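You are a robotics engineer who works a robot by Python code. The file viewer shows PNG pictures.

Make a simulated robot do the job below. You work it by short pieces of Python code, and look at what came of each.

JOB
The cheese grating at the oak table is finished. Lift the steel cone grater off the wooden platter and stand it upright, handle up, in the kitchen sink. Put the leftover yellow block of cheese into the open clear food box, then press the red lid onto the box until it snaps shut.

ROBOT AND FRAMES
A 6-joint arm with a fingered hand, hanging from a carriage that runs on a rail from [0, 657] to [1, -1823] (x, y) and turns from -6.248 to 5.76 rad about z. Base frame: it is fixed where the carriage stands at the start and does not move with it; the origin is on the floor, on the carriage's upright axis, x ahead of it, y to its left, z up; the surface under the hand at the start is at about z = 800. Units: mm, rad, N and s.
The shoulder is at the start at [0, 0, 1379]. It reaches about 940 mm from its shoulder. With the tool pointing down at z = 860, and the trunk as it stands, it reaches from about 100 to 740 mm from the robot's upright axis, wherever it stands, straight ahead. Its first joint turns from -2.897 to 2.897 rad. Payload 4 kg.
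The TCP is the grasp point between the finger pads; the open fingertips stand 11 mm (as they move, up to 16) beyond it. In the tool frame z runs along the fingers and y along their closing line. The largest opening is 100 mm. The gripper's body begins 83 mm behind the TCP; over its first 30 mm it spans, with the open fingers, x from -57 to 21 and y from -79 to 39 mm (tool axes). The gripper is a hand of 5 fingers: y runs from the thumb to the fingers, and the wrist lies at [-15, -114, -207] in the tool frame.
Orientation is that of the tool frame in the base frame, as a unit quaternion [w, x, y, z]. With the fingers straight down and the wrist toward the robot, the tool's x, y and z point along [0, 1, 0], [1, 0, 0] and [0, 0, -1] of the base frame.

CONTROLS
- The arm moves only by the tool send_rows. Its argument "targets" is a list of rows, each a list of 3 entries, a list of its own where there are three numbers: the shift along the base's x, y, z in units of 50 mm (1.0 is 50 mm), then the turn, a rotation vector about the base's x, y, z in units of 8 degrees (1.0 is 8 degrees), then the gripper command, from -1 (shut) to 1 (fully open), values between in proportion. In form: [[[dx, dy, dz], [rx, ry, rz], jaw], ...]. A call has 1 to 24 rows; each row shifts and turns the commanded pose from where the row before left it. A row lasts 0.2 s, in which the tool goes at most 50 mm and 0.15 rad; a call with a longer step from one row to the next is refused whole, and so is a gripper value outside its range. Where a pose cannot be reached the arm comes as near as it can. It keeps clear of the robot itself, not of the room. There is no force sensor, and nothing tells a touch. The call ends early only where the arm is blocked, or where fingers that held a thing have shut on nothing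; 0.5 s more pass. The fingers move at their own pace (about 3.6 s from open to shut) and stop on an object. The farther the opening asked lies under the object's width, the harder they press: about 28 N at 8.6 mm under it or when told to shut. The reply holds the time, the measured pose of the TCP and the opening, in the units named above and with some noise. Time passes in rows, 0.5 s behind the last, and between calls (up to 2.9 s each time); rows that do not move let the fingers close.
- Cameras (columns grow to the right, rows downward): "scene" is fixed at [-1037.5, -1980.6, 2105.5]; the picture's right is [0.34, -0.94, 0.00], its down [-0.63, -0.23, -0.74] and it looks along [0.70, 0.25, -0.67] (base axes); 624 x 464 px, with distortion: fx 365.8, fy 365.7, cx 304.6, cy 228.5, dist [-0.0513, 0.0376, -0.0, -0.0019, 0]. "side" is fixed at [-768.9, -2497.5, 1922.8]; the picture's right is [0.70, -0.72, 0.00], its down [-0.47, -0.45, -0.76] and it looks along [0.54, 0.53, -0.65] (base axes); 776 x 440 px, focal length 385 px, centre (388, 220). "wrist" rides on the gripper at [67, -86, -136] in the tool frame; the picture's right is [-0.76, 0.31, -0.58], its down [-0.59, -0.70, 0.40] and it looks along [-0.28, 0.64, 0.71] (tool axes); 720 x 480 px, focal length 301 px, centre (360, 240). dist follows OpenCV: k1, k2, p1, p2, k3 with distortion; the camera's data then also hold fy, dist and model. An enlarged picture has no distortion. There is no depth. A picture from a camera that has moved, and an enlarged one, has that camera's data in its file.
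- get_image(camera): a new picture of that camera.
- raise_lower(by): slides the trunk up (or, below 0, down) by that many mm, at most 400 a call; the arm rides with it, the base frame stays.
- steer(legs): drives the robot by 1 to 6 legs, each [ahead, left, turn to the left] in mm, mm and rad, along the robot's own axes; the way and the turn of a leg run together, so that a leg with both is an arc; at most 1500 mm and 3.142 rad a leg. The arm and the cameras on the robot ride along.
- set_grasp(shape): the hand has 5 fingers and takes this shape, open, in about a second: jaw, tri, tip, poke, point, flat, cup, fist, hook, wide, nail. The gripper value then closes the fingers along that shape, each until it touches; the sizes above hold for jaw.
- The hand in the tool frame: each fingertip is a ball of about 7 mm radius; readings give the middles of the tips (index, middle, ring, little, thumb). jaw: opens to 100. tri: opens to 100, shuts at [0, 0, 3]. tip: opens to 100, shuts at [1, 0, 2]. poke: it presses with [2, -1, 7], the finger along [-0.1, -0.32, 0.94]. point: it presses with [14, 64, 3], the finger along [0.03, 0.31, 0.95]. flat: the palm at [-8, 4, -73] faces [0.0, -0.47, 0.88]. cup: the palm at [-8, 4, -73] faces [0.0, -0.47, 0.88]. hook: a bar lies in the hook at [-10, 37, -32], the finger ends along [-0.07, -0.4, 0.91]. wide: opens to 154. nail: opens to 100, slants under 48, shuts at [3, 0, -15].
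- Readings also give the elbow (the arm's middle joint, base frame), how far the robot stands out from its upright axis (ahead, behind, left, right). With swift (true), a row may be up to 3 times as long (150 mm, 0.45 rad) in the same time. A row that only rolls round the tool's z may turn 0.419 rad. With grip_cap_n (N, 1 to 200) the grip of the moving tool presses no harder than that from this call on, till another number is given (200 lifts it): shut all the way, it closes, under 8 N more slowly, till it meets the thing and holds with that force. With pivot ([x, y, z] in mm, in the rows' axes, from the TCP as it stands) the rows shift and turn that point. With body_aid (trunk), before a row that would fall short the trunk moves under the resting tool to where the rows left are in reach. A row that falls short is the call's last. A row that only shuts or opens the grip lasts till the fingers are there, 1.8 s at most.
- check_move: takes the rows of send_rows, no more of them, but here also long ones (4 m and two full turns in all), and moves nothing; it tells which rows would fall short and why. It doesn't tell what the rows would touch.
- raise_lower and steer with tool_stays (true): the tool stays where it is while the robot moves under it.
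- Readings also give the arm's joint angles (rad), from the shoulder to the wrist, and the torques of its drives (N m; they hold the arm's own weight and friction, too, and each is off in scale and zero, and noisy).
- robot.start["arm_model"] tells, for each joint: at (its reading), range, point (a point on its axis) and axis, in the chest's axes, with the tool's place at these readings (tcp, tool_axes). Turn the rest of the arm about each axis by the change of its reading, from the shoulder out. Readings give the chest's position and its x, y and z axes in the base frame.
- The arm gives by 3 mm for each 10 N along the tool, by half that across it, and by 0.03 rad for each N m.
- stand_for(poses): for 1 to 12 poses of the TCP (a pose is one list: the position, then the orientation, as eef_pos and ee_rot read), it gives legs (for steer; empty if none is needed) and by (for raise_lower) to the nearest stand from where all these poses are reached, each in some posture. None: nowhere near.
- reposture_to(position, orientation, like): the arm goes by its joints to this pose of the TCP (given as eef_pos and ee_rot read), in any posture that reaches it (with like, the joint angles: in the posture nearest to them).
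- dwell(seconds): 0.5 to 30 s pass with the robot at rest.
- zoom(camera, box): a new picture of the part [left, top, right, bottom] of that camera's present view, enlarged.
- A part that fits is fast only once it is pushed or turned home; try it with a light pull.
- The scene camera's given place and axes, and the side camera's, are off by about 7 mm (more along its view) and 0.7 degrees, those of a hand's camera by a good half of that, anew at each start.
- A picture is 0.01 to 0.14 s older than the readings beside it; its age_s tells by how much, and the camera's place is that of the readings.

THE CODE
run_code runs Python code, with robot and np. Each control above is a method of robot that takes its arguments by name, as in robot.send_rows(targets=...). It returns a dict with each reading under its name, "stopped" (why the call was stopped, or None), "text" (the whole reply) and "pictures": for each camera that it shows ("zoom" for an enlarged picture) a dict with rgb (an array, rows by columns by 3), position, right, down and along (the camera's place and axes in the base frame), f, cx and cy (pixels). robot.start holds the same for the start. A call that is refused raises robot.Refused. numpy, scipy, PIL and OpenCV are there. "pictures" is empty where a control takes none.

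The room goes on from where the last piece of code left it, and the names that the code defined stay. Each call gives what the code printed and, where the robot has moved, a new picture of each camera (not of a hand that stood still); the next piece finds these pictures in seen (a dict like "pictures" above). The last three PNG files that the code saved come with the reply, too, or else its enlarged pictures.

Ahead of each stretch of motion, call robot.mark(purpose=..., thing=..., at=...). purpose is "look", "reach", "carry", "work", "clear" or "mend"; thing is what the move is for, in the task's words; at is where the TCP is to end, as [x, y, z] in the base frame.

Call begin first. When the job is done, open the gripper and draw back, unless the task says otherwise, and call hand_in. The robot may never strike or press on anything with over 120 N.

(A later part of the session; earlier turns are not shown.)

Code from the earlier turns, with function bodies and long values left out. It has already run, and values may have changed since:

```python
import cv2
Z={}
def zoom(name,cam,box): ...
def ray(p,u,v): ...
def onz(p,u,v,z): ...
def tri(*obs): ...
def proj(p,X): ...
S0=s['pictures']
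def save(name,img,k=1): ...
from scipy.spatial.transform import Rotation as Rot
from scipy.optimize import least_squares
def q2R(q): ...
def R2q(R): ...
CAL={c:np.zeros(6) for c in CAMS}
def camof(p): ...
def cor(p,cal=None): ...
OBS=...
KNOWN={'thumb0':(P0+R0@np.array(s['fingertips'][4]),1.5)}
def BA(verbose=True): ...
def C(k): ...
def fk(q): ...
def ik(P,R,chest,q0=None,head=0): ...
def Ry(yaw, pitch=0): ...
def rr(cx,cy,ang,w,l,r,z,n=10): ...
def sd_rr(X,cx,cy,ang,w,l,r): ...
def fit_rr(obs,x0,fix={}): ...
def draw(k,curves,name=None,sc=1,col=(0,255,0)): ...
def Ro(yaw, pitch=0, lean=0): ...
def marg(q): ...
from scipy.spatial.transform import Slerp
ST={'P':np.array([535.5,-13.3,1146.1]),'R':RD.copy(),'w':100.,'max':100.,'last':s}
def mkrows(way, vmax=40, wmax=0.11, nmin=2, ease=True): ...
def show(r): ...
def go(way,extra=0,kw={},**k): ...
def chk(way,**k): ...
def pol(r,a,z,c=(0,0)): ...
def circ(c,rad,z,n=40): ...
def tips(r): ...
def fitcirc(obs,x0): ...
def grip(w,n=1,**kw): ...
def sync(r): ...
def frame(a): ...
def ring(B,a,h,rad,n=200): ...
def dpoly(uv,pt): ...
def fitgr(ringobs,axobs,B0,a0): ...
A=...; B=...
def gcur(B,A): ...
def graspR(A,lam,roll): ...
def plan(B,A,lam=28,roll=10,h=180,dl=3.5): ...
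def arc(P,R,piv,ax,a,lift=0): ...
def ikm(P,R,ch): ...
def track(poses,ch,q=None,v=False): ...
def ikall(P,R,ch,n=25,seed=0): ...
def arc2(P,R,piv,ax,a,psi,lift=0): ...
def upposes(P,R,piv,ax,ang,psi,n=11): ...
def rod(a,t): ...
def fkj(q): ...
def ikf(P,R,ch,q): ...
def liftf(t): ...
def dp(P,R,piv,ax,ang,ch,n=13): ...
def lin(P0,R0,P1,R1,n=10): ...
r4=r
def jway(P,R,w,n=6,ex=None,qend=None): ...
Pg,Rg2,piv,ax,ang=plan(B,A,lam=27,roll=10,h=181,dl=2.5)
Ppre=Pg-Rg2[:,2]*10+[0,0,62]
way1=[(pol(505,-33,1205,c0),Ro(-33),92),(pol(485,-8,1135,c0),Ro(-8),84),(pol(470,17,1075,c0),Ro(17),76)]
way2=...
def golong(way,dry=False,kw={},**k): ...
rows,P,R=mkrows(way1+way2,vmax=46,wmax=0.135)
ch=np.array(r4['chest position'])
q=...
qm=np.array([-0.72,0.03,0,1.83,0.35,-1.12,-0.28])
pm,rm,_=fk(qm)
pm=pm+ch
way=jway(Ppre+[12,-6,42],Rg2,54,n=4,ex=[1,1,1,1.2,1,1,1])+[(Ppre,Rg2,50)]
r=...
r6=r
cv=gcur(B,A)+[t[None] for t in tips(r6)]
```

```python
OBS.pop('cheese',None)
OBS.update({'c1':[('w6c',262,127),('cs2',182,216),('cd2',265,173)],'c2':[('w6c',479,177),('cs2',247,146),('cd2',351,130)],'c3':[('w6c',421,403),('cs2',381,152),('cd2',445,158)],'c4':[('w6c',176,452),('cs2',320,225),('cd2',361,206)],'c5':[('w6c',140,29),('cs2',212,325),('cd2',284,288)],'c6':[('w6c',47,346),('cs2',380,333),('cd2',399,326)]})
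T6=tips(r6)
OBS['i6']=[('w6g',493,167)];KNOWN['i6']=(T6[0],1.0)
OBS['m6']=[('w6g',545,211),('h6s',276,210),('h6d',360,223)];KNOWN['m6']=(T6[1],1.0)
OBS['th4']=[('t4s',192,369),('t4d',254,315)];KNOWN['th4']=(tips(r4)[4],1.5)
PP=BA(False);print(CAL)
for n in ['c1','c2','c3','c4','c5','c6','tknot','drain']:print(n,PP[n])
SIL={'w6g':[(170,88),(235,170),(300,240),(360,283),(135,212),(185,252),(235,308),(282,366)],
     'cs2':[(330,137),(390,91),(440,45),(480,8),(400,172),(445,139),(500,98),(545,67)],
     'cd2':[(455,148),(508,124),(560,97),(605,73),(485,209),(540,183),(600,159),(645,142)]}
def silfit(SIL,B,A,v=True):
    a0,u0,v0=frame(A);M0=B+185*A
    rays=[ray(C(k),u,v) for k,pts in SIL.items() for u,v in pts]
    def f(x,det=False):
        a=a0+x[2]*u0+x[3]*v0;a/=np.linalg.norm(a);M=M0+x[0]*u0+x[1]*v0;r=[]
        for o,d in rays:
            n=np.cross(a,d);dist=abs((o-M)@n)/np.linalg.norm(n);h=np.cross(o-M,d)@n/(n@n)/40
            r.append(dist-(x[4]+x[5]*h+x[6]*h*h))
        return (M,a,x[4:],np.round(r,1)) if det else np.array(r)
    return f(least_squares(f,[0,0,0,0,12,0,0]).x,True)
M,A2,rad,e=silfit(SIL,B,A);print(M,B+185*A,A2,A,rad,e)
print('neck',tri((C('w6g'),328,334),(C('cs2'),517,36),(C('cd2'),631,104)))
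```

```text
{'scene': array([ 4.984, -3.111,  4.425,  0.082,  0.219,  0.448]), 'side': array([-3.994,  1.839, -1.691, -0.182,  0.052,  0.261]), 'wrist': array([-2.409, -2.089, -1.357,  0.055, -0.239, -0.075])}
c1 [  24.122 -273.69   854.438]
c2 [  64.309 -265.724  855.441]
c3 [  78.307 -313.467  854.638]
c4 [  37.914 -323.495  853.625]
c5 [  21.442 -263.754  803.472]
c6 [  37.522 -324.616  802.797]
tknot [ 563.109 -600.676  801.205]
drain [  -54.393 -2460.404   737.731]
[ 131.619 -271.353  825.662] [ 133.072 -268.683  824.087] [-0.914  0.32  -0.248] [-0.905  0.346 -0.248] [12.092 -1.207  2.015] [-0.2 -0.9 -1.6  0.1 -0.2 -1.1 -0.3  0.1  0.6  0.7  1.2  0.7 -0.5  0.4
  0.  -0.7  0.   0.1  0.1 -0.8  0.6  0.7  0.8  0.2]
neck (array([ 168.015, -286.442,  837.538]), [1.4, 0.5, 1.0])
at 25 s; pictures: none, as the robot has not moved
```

```python
A=np.array([-0.909,0.335,-0.248]);A/=np.linalg.norm(A);B=np.array([131.8,-271,825.2])-185*A
Pg,Rg2,piv,ax,ang=plan(B,A,lam=26,roll=10,h=180,dl=2.2);print(Pg)
robot.mark(purpose='mend',thing='steel cone grater',at=Pg.round(0).tolist())
r=go([(Pg+[-.3,-.5,.6],Rg2,38)],vmax=18)
r7=r
zoom('w7g','wrist',[240,190,450,330]);zoom('h7d','side',[200,100,266,137]);zoom('h7s','scene',[66,175,122,217])
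cv=gcur(B,A)+[t[None] for t in tips(r)]
draw('w7g',cv,'a');save('b',np.hstack([draw('h7s',cv)[:440],draw('h7d',cv)]))
def rel(r,B,A):
    R=q2R(r['ee_rot']);y=R[:,1]-A*(R[:,1]@A);y/=np.linalg.norm(y);n=np.cross(A,y)
    return ((tips(r)-B)@np.c_[A,y,n]).round(1)
print(rel(r,B,A))
```

```text
[ 135.973 -272.131  828.539]
6 rows
{'stopped': None, 'time_s': 27.1, 'eef_pos': [136.4, -272.6, 829.2], 'ee_rot': [0.322, 0.157, 0.922, -0.145], 'grip_width': 39.3, 'fingertips': [[8.1, 28.1, 2.8], [-9.7, 26.5, 3.3], [-23.3, -16.9, -40.6], [-33.0, -16.2, -48.4], [0.0, -25.3, 1.9]], 'joint angles': [-1.772, 0.297, 0.0, 0.775, 1.018, -0.593, -0.503], 'joint torques': [0.39, 8.72, 2.23, 6.37, 0.84, 1.01, 0.13], 'elbow': [-31.4, -548.9, 1186.7], 'chest position': [-0.4, -690.8, 1529.8], 'robot x, y, heading': [-0.6, -693.3, -0.002]}
cmd [ 135.7 -272.6  829.1] err [0.7 0.  0.1] rot err deg [ 0.15  0.07 -0.15]
[[185.3  27.7   3.4]
 [169.1  26.1  -3.9]
 [176.1 -17.3 -49.3]
 [170.7 -16.6 -60.6]
 [178.5 -25.7  -0.9]]
at 27 s; pictures: scene, wrist, side, a.png, b.png
```

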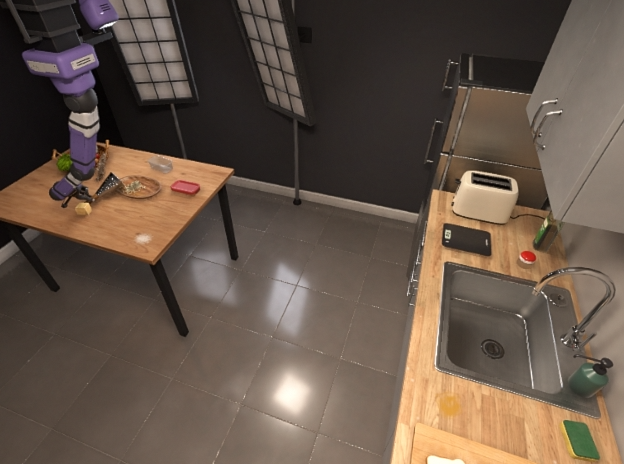

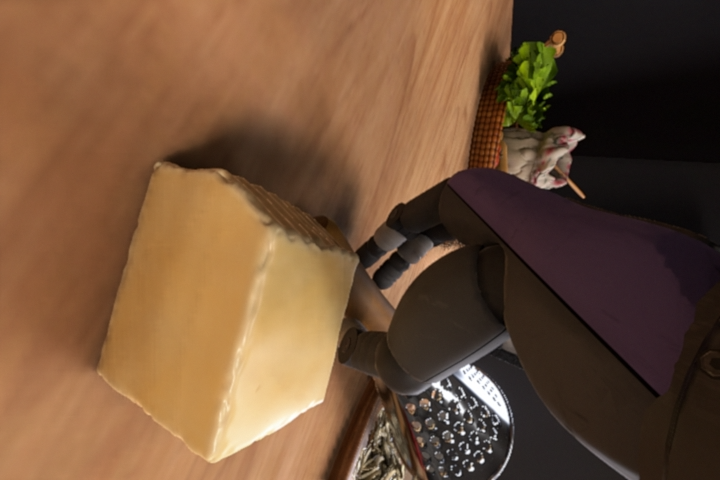

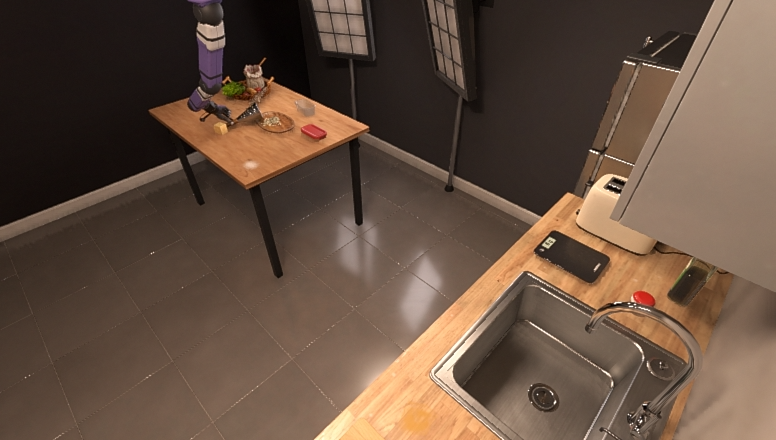

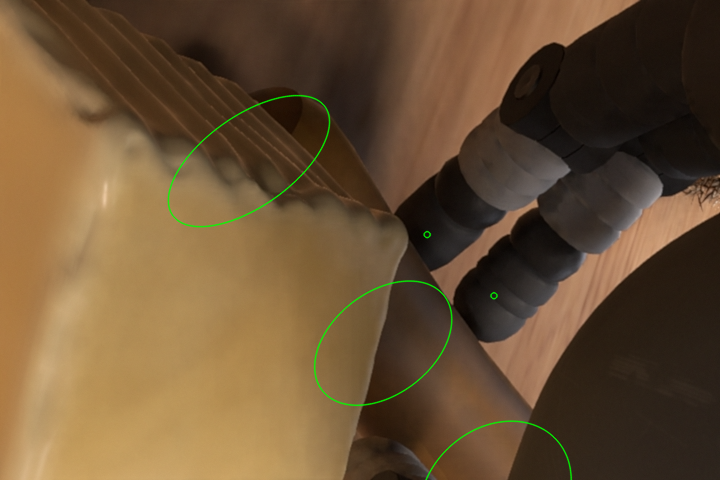

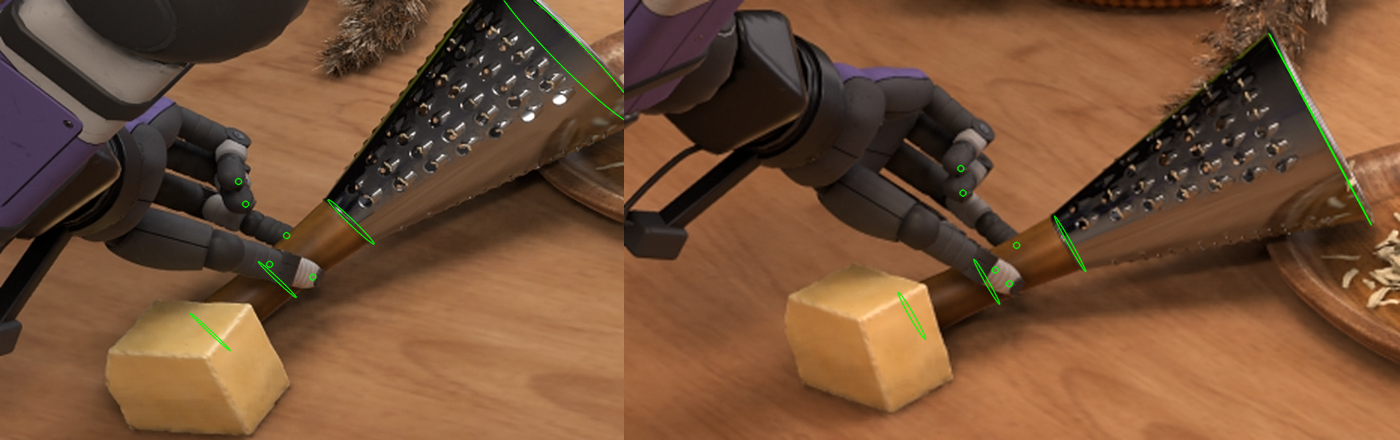

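```python
n_=graspR(A,26,10)[1]
d=n_*1.3
r=robot.send_rows(targets=[[(d/50).tolist(),[0,0,0],-0.34],[[0,0,0],[0,0,0],-1]],grip_cap_n=14);ST['P']=ST['P']+d;ST['w']=0;show(r)
r8=r;print(rel(r,B,A))
zoom('w8g','wrist',[270,200,540,380]);zoom('h8d','side',[200,100,266,137]);zoom('h8s','scene',[66,175,122,217])
cv=gcur(B,A)+[t[None] for t in tips(r)]
draw('w8g',cv,'a');save('b',np.hstack([draw('h8s',cv)[:440],draw('h8d',cv)]))
```

```text
{'stopped': None, 'time_s': 29.2, 'eef_pos': [135.7, -272.4, 828.1], 'ee_rot': [0.322, 0.158, 0.922, -0.144], 'grip_width': 20.4, 'fingertips': [[8.3, 16.4, 3.8], [-7.7, 17.7, 3.4], [-22.7, -19.2, -47.8], [-31.9, -16.5, -57.3], [-0.3, -18.1, 2.5]], 'joint angles': [-1.772, 0.298, 0.0, 0.768, 1.014, -0.592, -0.497], 'joint torques': [0.0, 9.23, 2.65, 5.99, 1.07, 1.03, 0.29], 'elbow': [-24.9, -548.7, 1187.2], 'chest position': [-0.4, -690.8, 1529.8], 'robot x, y, heading': [-0.6, -693.3, -0.002]}
cmd [ 135.9 -273.   827.9] err [-0.2  0.6  0.2] rot err deg [ 0.29  0.04 -0.22]
[[186.   16.2   5.3]
 [171.8  17.4  -2.1]
 [180.7 -19.5 -54.7]
 [176.6 -16.8 -67.2]
 [179.  -18.4   0.4]]
at 29 s; pictures: scene, wrist, side, a.png, b.png
```

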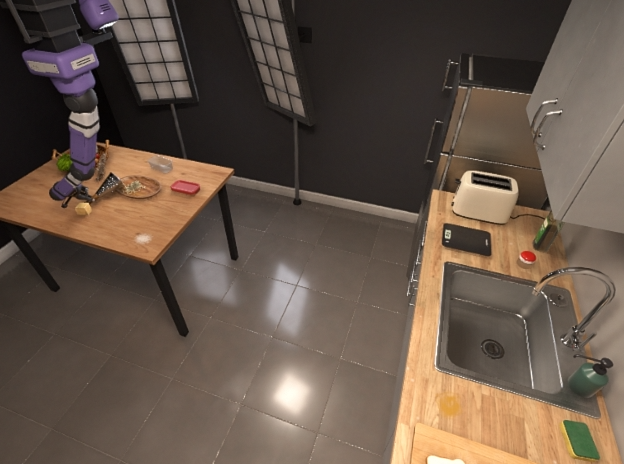

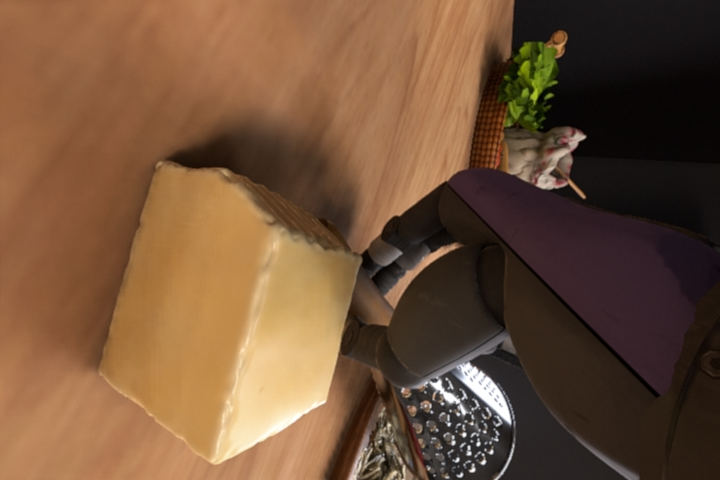

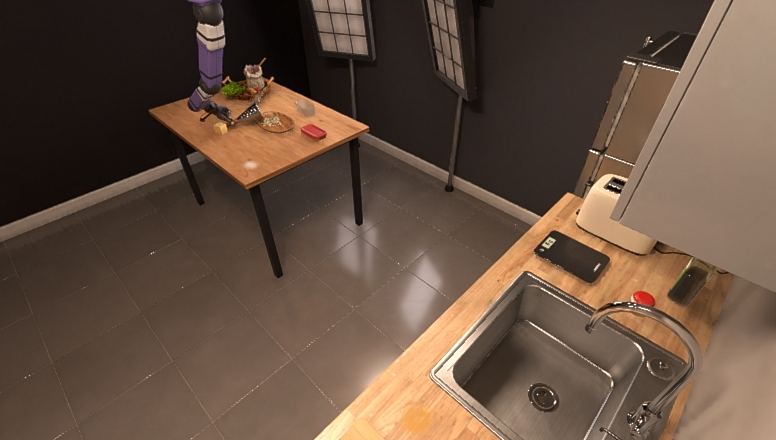

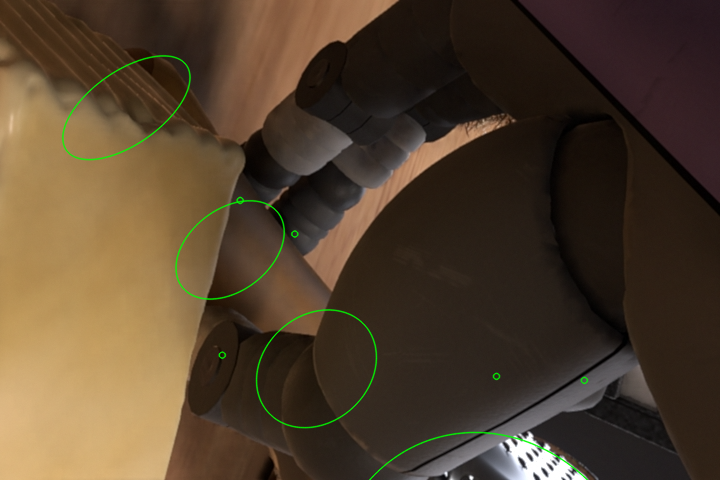

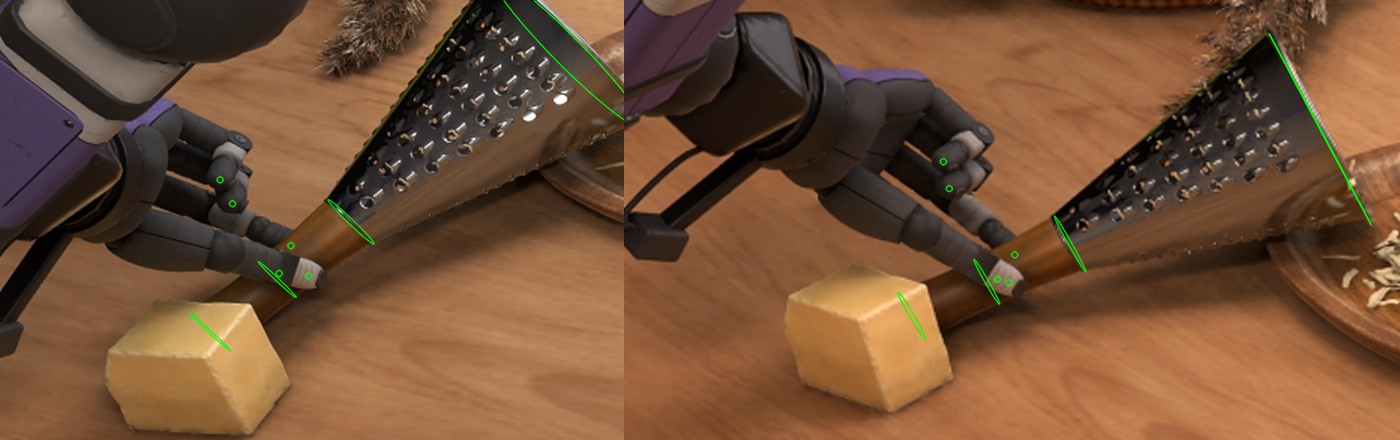

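```python
Rm8=q2R(r8['ee_rot']);Bt=Rm8.T@(B-np.array(r8['eef_pos']));At=Rm8.T@A
Pc,Rc=ST['P'].copy(),ST['R'].copy()
def up(t,lift=None): return (*arc2(Pc,Rc,piv,ax,ang*t,-100*np.interp(t,[0,.1,.7,1],[0,.07,.82,1]),liftf(t) if lift is None else lift),0)
def held(r): R=q2R(r['ee_rot']);return np.array(r['eef_pos'])+R@Bt,R@At
def autozoom(name,cam,X,half):
    p=cor(S0[cam]) if cam!='wrist' else cor(robot.get_image(camera='wrist')['pictures']['wrist'])
    u,v=proj(p,X)[0];Hh,W=p['rgb'].shape[:2];hv=half*p['f']/((np.array(X)-p['position'])@p['along']);hv=min(hv,Hh/2);hu=hv*W/Hh
    u=np.clip(u,hu,W-hu);v=np.clip(v,hv,Hh-hv)
    return zoom(name,cam,[int(u-hu),int(v-hv),int(u+hu),int(v+hv)])
def look(tag,r):
    b,a=held(r);cv=gcur(b,a)+[t[None] for t in tips(r)[[0,1,4]]]
    autozoom(tag+'s','scene',b+a*120,150);autozoom(tag+'d','side',b+a*120,150);zoom(tag+'w','wrist',[200,200,620,480])
    draw(tag+'w',cv,'a');save('b',np.hstack([draw(tag+'s',cv)[:440],draw(tag+'d',cv)[:440]]));print(rel(r,b,a)[[0,1,4]],b,a)
robot.mark(purpose='mend',thing='steel cone grater',at=up(1)[0].round(0).tolist())
r=golong([up(t) for t in np.linspace(0,.42,8)[1:]],vmax=25,wmax=0.085)
r9=r;look('u9',r)
```

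```text
15 rows; margin,dq,z elbow,j5,wrist [   0.456    0.089 1182.413 1031.95  1011.663] [-1.225  0.297  0.     1.37   0.752 -1.147  0.002]
{'stopped': 'stopped in row 7: the held thing left the tool; the commanded pose is now the measured one', 'time_s': 30.8, 'eef_pos': [175.0, -230.4, 891.9], 'ee_rot': [0.144, 0.294, 0.935, -0.138], 'grip_width': 4.9, 'fingertips': [[8.6, 10.8, 3.5], [-9.1, 8.4, 3.6], [-24.2, -17.3, -41.5], [-33.1, -15.9, -48.3], [-0.1, -8.1, 4.1]], 'joint angles': [-1.536, 0.314, 0.0, 1.11, 0.97, -0.925, -0.473], 'joint torques': [-0.29, 10.1, 2.55, 7.14, 0.42, 0.92, 0.19], 'elbow': [4.4, -540.9, 1185.2], 'chest position': [-0.3, -690.8, 1529.8], 'robot x, y, heading': [-0.7, -693.3, -0.002]}
cmd [ 262.3 -218.8  957.6] err [-87.3 -11.6 -65.7] rot err deg [-19.55 -15.01  29.14]
[[186.4  10.6   5.1]
 [170.5   8.1  -2.5]
 [178.4  -8.4   1.9]] [ 317.581 -339.348  874.569] [-0.792  0.605  0.086]
at 31 s; pictures: scene, wrist, side, a.png, b.png
```

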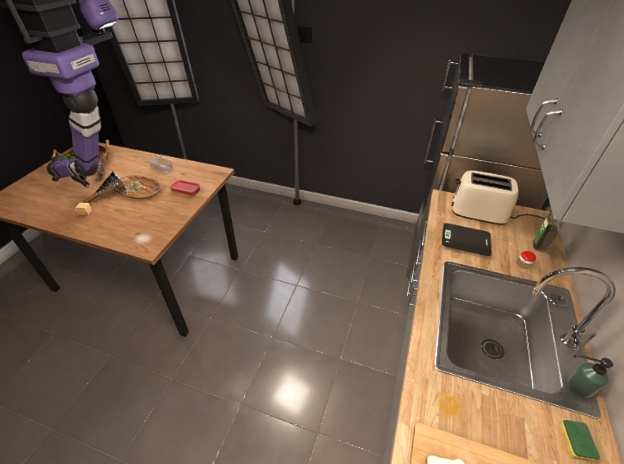

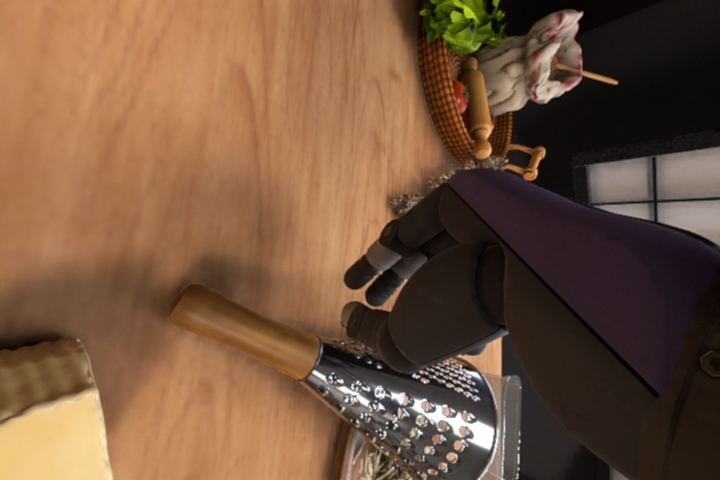

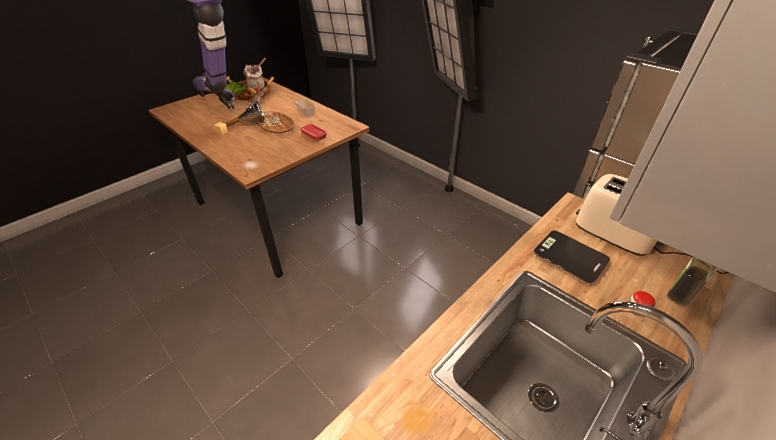

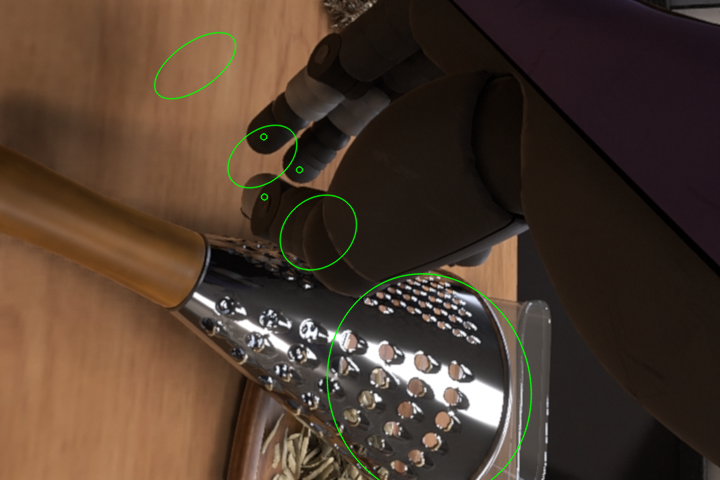

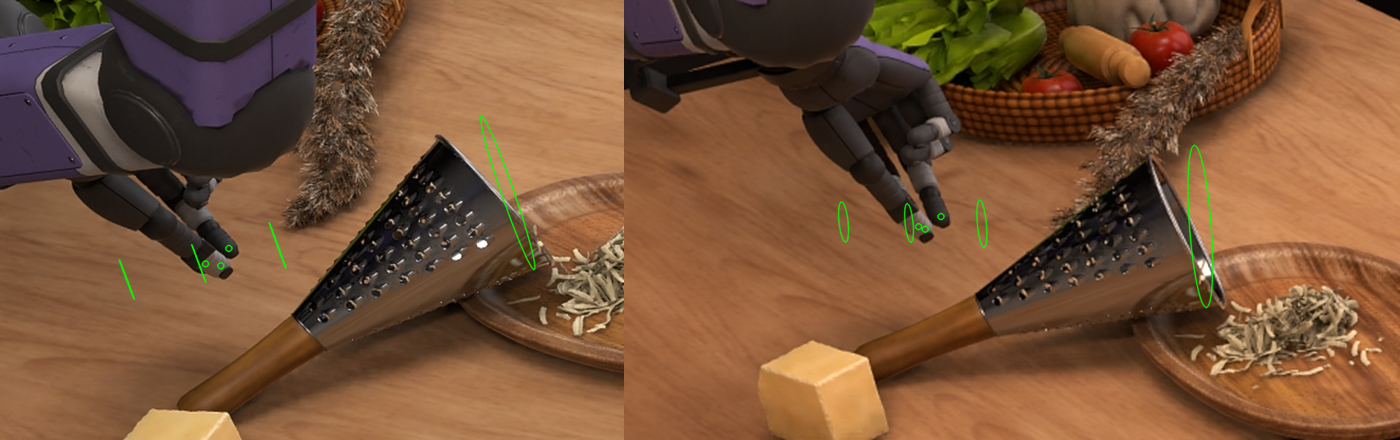

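```python
print(r9['text']);print(ST['P'],ST['w'])
Z['W9']=seen['wrist']
zoom('w9g','wrist',[150,260,375,410]);zoom('h9d','side',[215,98,275,132]);zoom('h9s','scene',[78,168,130,207]);zoom('w9k','wrist',[330,330,555,480])
save('a',np.hstack([Z['w9g']['rgb'],Z['w9k']['rgb']]));save('b',Z['h9d']['rgb']);save('c',Z['h9s']['rgb'])
```

```text
time_s: 30.8
eef_pos: [175.0, -230.4, 891.9]
ee_rot: [0.144, 0.294, 0.935, -0.138]
grip_width: 4.9
shape: tri
fingertips: [[8.6, 10.8, 3.5], [-9.1, 8.4, 3.6], [-24.2, -17.3, -41.5], [-33.1, -15.9, -48.3], [-0.1, -8.1, 4.1]]
joint angles: [-1.536, 0.314, 0.0, 1.11, 0.97, -0.925, -0.473]
joint torques: [-0.29, 10.1, 2.55, 7.14, 0.42, 0.92, 0.19]
elbow: [4.4, -540.9, 1185.2]
joints allow a turn about the tool's z of: [0.524, -1.571]
trunk travel left (down, up): [-482.0, 118.0]
robot x, y, heading: [-0.7, -693.3, -0.002]
stands out: [259.0, 94.0, 528.0, 107.0]
chest position: [-0.3, -690.8, 1529.8]
chest axes: [[1.0, -0.0014, 0.0002], [0.0014, 1.0, 0.0001], [-0.0002, -0.0001, 1.0]]
stopped in row 7: the held thing left the tool; the commanded pose is now the measured one
[ 175.  -230.4  891.9] 0.0
at 31 s; pictures: a.png, b.png, c.png
```

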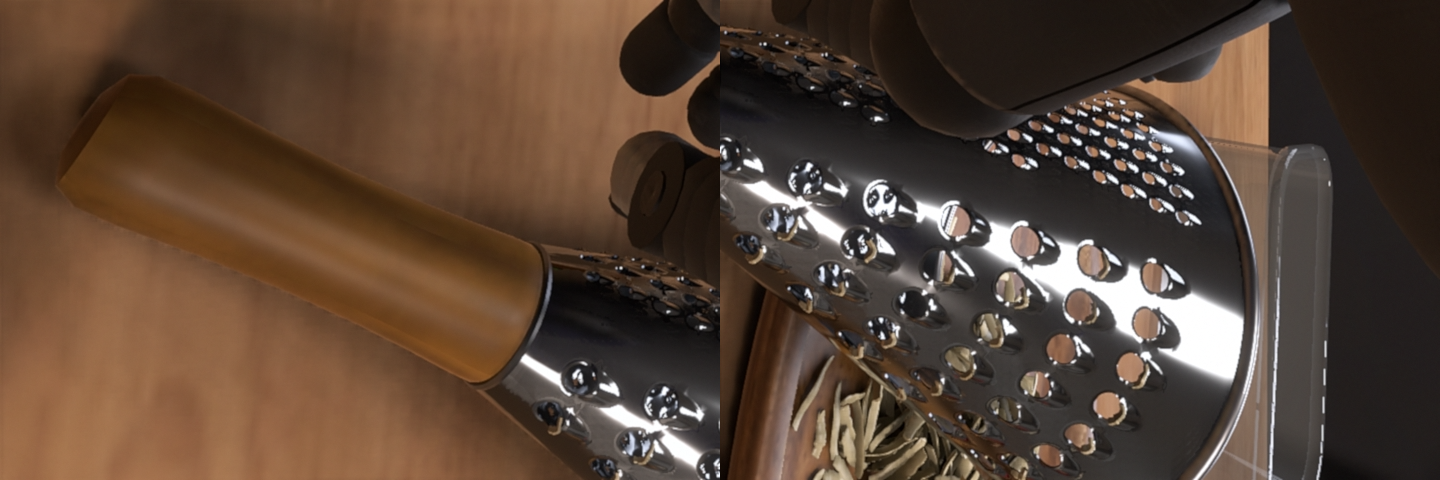

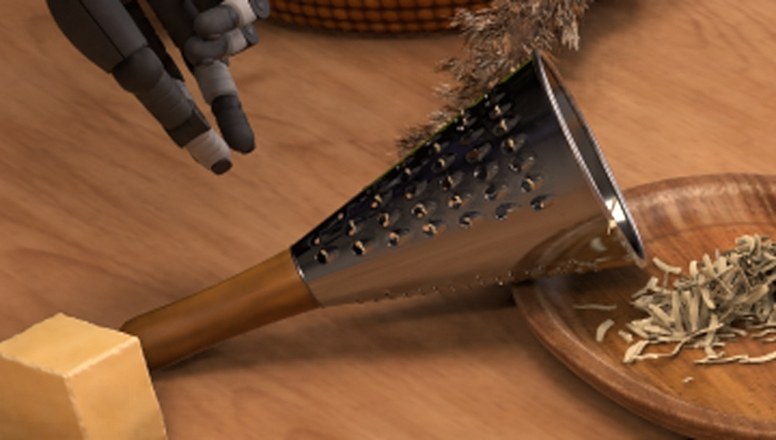

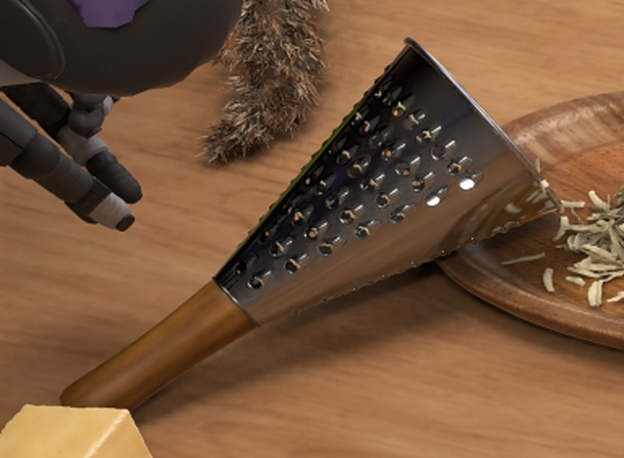

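```python
Bo,Ao=B.copy(),A.copy()
RO={'w9k':[(440,100),(490,152),(524,225),(536,300),(526,375),(495,440),(470,470)],'h9s':[(409,41),(460,88),(510,145),(558,205)],'h9d':[(538,52),(560,118),(600,197),(641,263),(628,205),(585,120)]}
AO=[('h9s',143,237,301),('h9d',143,306,278),('w9g',143,504,314),('w9g',228,106,130)]
B,A,e=fitgr(RO,AO,Bo,Ao);print(B,A,e,'end',B+228*A,np.degrees(np.arctan2(A[1],A[0])))
SIL={'w9g':[(200,95),(300,148),(400,195),(480,223),(120,229),(200,263),(300,302),(400,348)],'h9s':[(85,375),(125,348),(165,319),(195,294),(150,398),(185,371),(225,346)],'h9d':[(150,310),(200,292),(250,269),(170,364),(215,345),(270,323)]}
M,A2,rad,e=silfit(SIL,B,A);print(M,B+185*A,A2,rad,e)
print(tri((C('h9s'),237,301),(C('h9d'),306,278),(C('w9g'),504,314)))
cv=gcur(B,A)+[t[None] for t in tips(r9)]
save('a',np.hstack([draw('w9g',cv),draw('w9k',cv)]));save('b',np.hstack([draw('h9s',cv)[:440],draw('h9d',cv)]))
```

```text
[ 306.462 -335.711  874.917] [-0.863  0.425 -0.271] [ 0.1  0.3  0.5  1.4  1.4  0.3  0.5  1.7  2.9  1.9  1.2  1.   2.9  2.7
  1.5  3.1  2.7  0.5 -0.3  3.5 -3.4 -0.6 -1.1  5.   5.1] end [ 109.603 -238.753  813.034] 153.77859533351628
[ 146.66  -257.089  824.848] [ 146.73  -257.039  824.705] [-0.866  0.428 -0.258] [12.535 -0.906  1.829] [ 0.4  0.2 -0.1  0.5 -0.3  0.6  0.4  0.3 -0.1  0.1 -0.1  0.1  0.3 -0.5
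 -0.4  0.  -0.5 -0.5 -0.5  0.2 -0.1]
(array([ 181.953, -275.229,  836.154]), [0.5, 1.6, 1.1])
at 31 s; pictures: a.png, b.png
```

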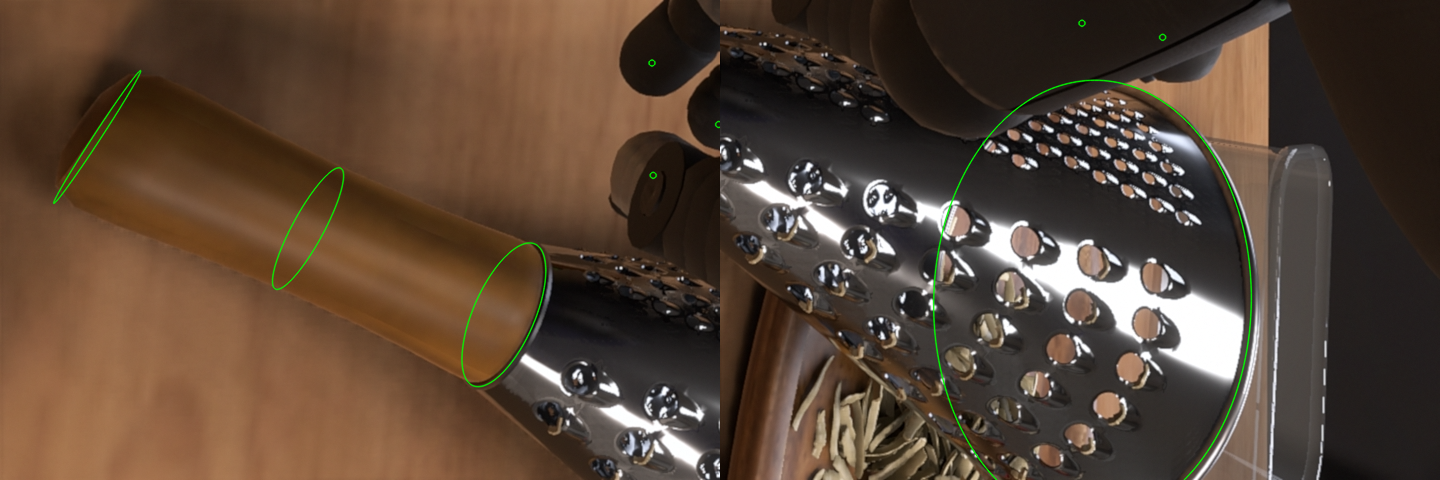

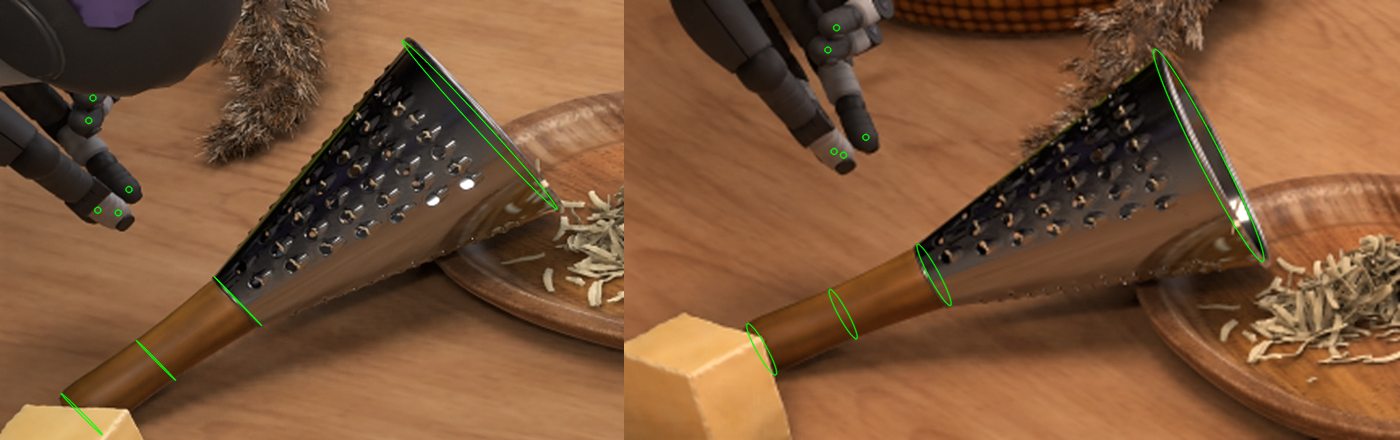

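```python
A=np.array([-0.865,0.427,-0.264]);A/=np.linalg.norm(A);B=np.array([146.7,-257.1,824.8])-185*A
def topview(k,z,x0,x1,y0,y1,sc=2,grid=50):
    # picture: +x to the right, +y up
    xs=np.arange(x0,x1,1/sc);ys=np.arange(y1,y0,-1/sc);X,Y=np.meshgrid(xs,ys)
    uv=proj(C(k),np.c_[X.ravel(),Y.ravel(),np.full(X.size,z)]).astype(np.float32)
    im=cv2.remap(Z[k]['rgb'],uv[:,0].reshape(X.shape),uv[:,1].reshape(X.shape),cv2.INTER_CUBIC)
    if grid:
        for x in np.arange(np.ceil(x0/grid)*grid,x1,grid):
            cv2.line(im,(int((x-x0)*sc),0),(int((x-x0)*sc),im.shape[0]),(0,200,255),1);cv2.putText(im,str(int(x)),(int((x-x0)*sc)+2,12),0,.4,(255,255,255))
        for y in np.arange(np.ceil(y0/grid)*grid,y1,grid):
            cv2.line(im,(0,int((y1-y)*sc)),(im.shape[1],int((y1-y)*sc)),(0,200,255),1);cv2.putText(im,str(int(y)),(2,int((y1-y)*sc)-2),0,.4,(255,255,255))
    return im
ims=[]
n0=graspR(A,0,0)[1]
for k in ('W1','W3','gd'):
    im=topview(k,821,230,470,-570,-260)
    for h in (0,25,50,75):
        p=B+A*h+n0*(54.5-h*38/143);cv2.circle(im,(int((p[0]-230)*2),int((-260-p[1])*2)),3,(255,0,0),-1)
        if k=='W1':print(h,p)
    ims.append(im)
save('a',np.hstack(ims))
```

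```text
0 [ 319.605 -342.453  821.067]
25 [ 296.41  -331.003  820.875]
50 [ 273.216 -319.553  820.684]
75 [ 250.021 -308.103  820.493]
at 31 s; pictures: a.png
```

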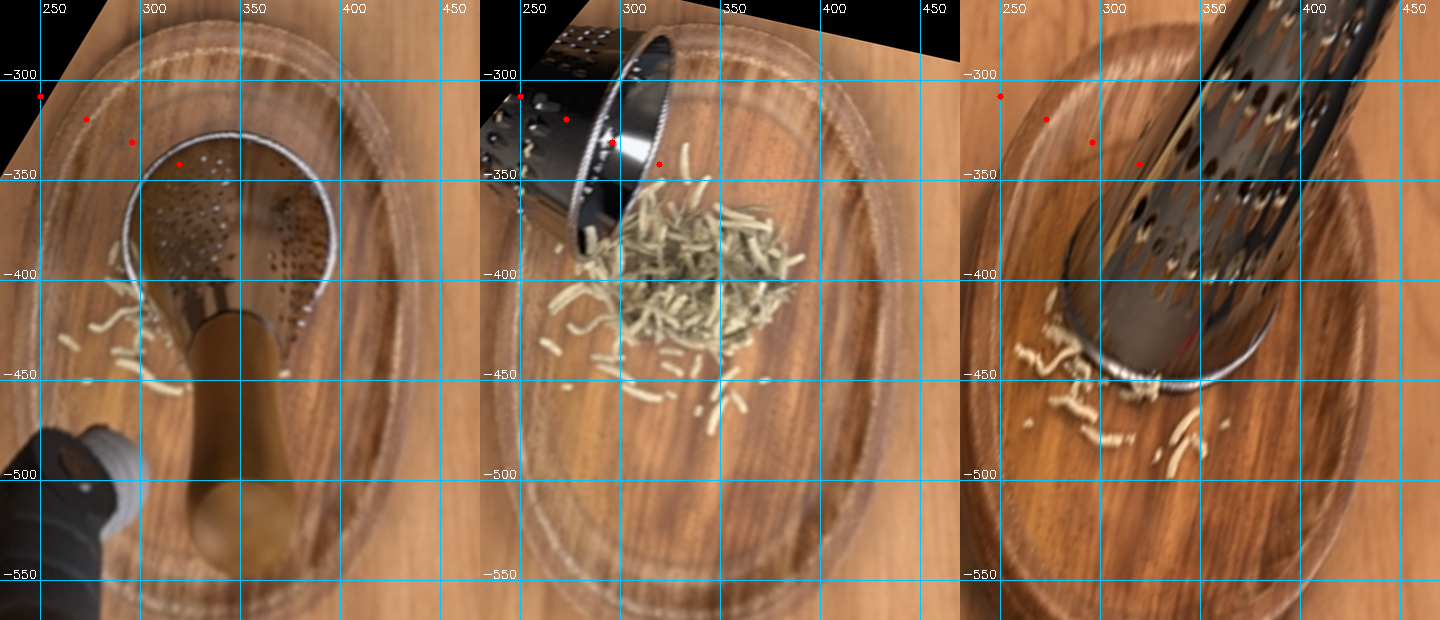

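```python
Pg,Rg2,piv0,ax,ang=plan(B,A,lam=25,roll=4,h=180,dl=-2.3);print(Pg)
ch=np.array(r9['chest position'])
o=dp(Pg,Rg2,piv0-[0,0,12],ax,ang,ch);print(o[0],o[2],min(map(marg,o[3])))
way=[(Pg+[6,8,48],Slerp([0,1],Rot.from_matrix([ST['R'],Rg2]))(.75).as_matrix(),42),(Pg+[-3,1,26],Rg2,42),(Pg+[-.4,-.3,0],Rg2,40)]
ST['w']=42
robot.mark(purpose='mend',thing='steel cone grater',at=Pg.round(0).tolist())
r=golong(way,vmax=12,wmax=0.06)
r10=r;print(rel(r,B,A))
zoom('w10g','wrist',[240,180,480,380]);zoom('h10d','side',[215,98,275,132]);zoom('h10s','scene',[78,168,130,207])
cv=gcur(B,A)+[t[None] for t in tips(r)]
draw('w10g',cv,'a');save('b',np.hstack([draw('h10s',cv)[:440],draw('h10d',cv)]))
```

```text
[ 151.497 -259.647  823.907]
1.2143047640790199 [0, -10, -20, -30, -40, -50, -60, -70, -80, -85, -90, -90, -90] 0.47095435749736114
11 rows; margin,dq,z elbow,j5,wrist [   0.376    0.111 1184.994 1023.68   998.634] [-1.749  0.392  0.     0.548  0.996 -0.464 -0.305]
{'stopped': None, 'time_s': 33.5, 'eef_pos': [149.6, -260.4, 824.0], 'ee_rot': [0.327, 0.211, 0.914, -0.114], 'grip_width': 40.6, 'fingertips': [[9.0, 26.9, 4.1], [-8.5, 28.6, 4.1], [-24.2, -17.3, -41.5], [-33.1, -15.9, -48.3], [0.1, -28.6, 3.1]], 'joint angles': [-1.754, 0.389, 0.0, 0.557, 1.002, -0.471, -0.307], 'joint torques': [0.38, 9.7, 2.44, 5.77, 1.04, 0.91, 0.12], 'elbow': [-31.1, -517.5, 1201.0], 'chest position': [-0.4, -690.8, 1529.8], 'robot x, y, heading': [-0.6, -693.4, -0.002]}
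cmd [ 151.1 -259.9  823.9] err [-1.5 -0.5  0.1] rot err deg [-0.17  0.07 -0.15]
[[187.7  25.4   9.5]
 [171.8  27.    2.1]
 [176.9 -18.8 -45.9]
 [171.7 -17.5 -55.8]
 [180.1 -30.1   4.8]]
at 34 s; pictures: scene, wrist, side, a.png, b.png
```

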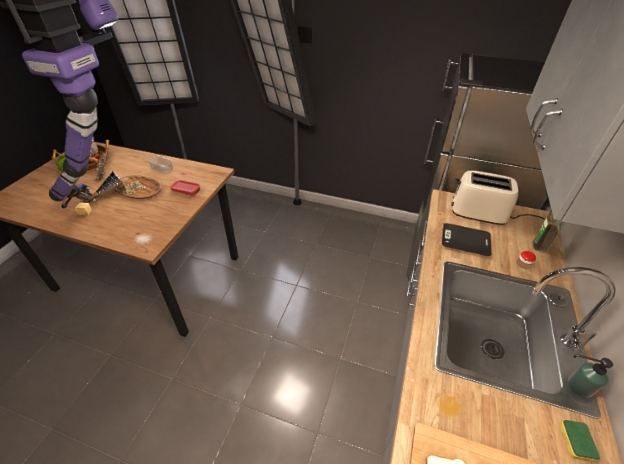

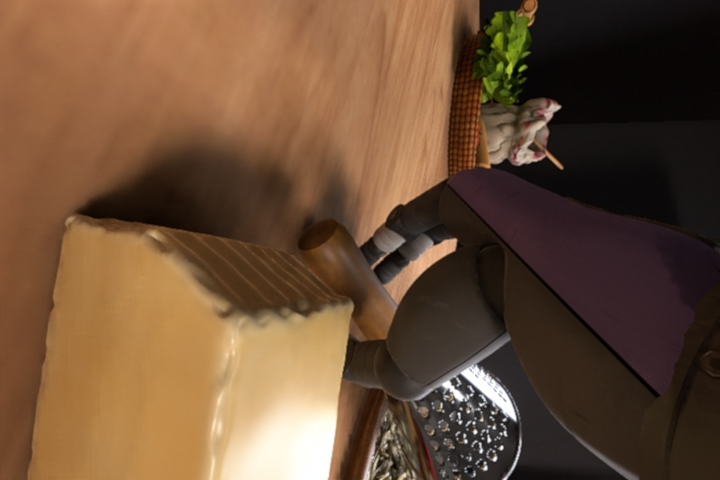

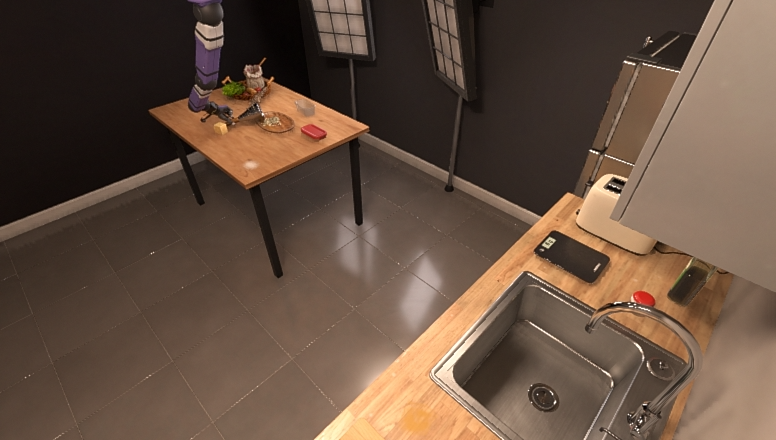

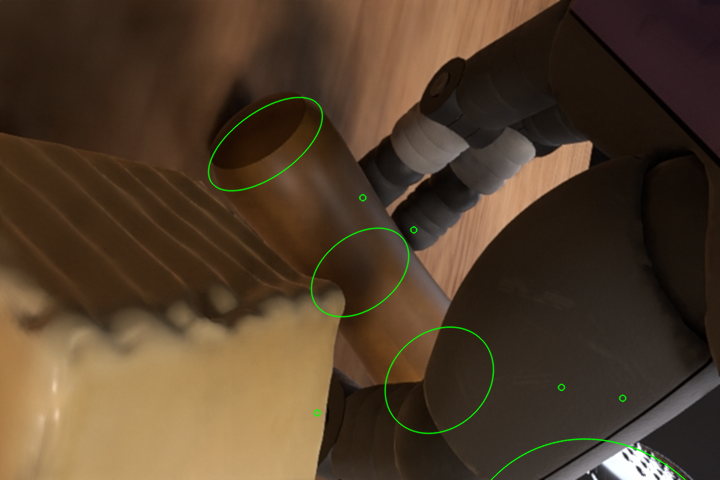

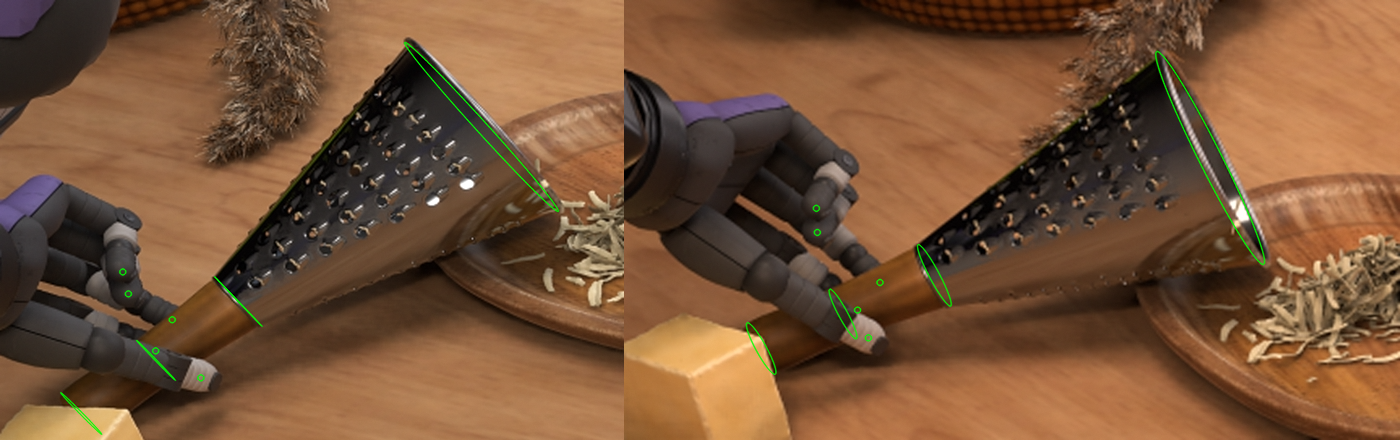

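```python
n_=graspR(A,25,4)[1]
d=-n_*1.0+Rg2[:,1]*1.5
r=robot.send_rows(targets=[[(d/50).tolist(),[0,0,0],-0.32],[[0,0,0],[0,0,0],-1]],grip_cap_n=20);ST['P']=ST['P']+d;ST['w']=0;show(r)
r11=r;print(rel(r,B,A))
zoom('w11g','wrist',[240,180,480,380]);zoom('h11d','side',[215,98,275,132]);zoom('h11s','scene',[78,168,130,207])
cv=gcur(B,A)+[t[None] for t in tips(r)]
draw('w11g',cv,'a');save('b',np.hstack([draw('h11s',cv)[:440],draw('h11d',cv)]))
```

```text
{'stopped': None, 'time_s': 35.4, 'eef_pos': [151.6, -260.0, 823.2], 'ee_rot': [0.327, 0.211, 0.914, -0.114], 'grip_width': 18.9, 'fingertips': [[8.7, 14.6, 4.5], [-9.0, 16.8, 2.5], [-23.2, -18.4, -45.3], [-31.9, -16.7, -54.8], [0.4, -17.2, 3.2]], 'joint angles': [-1.752, 0.391, 0.0, 0.555, 1.0, -0.471, -0.311], 'joint torques': [0.33, 10.64, 2.52, 5.95, 1.11, 1.34, 0.29], 'elbow': [-30.7, -517.0, 1200.3], 'chest position': [-0.4, -690.9, 1529.8], 'robot x, y, heading': [-0.6, -693.4, -0.002]}
cmd [ 151.6 -258.4  824.8] err [ 0.  -1.6 -1.6] rot err deg [-0.17  0.07 -0.15]
[[185.9  14.4  10.8]
 [170.7  16.6   1.5]
 [178.1 -18.6 -47.8]
 [174.2 -16.9 -60.1]
 [179.  -17.4   6.1]]
at 35 s; pictures: scene, wrist, side, a.png, b.png
```

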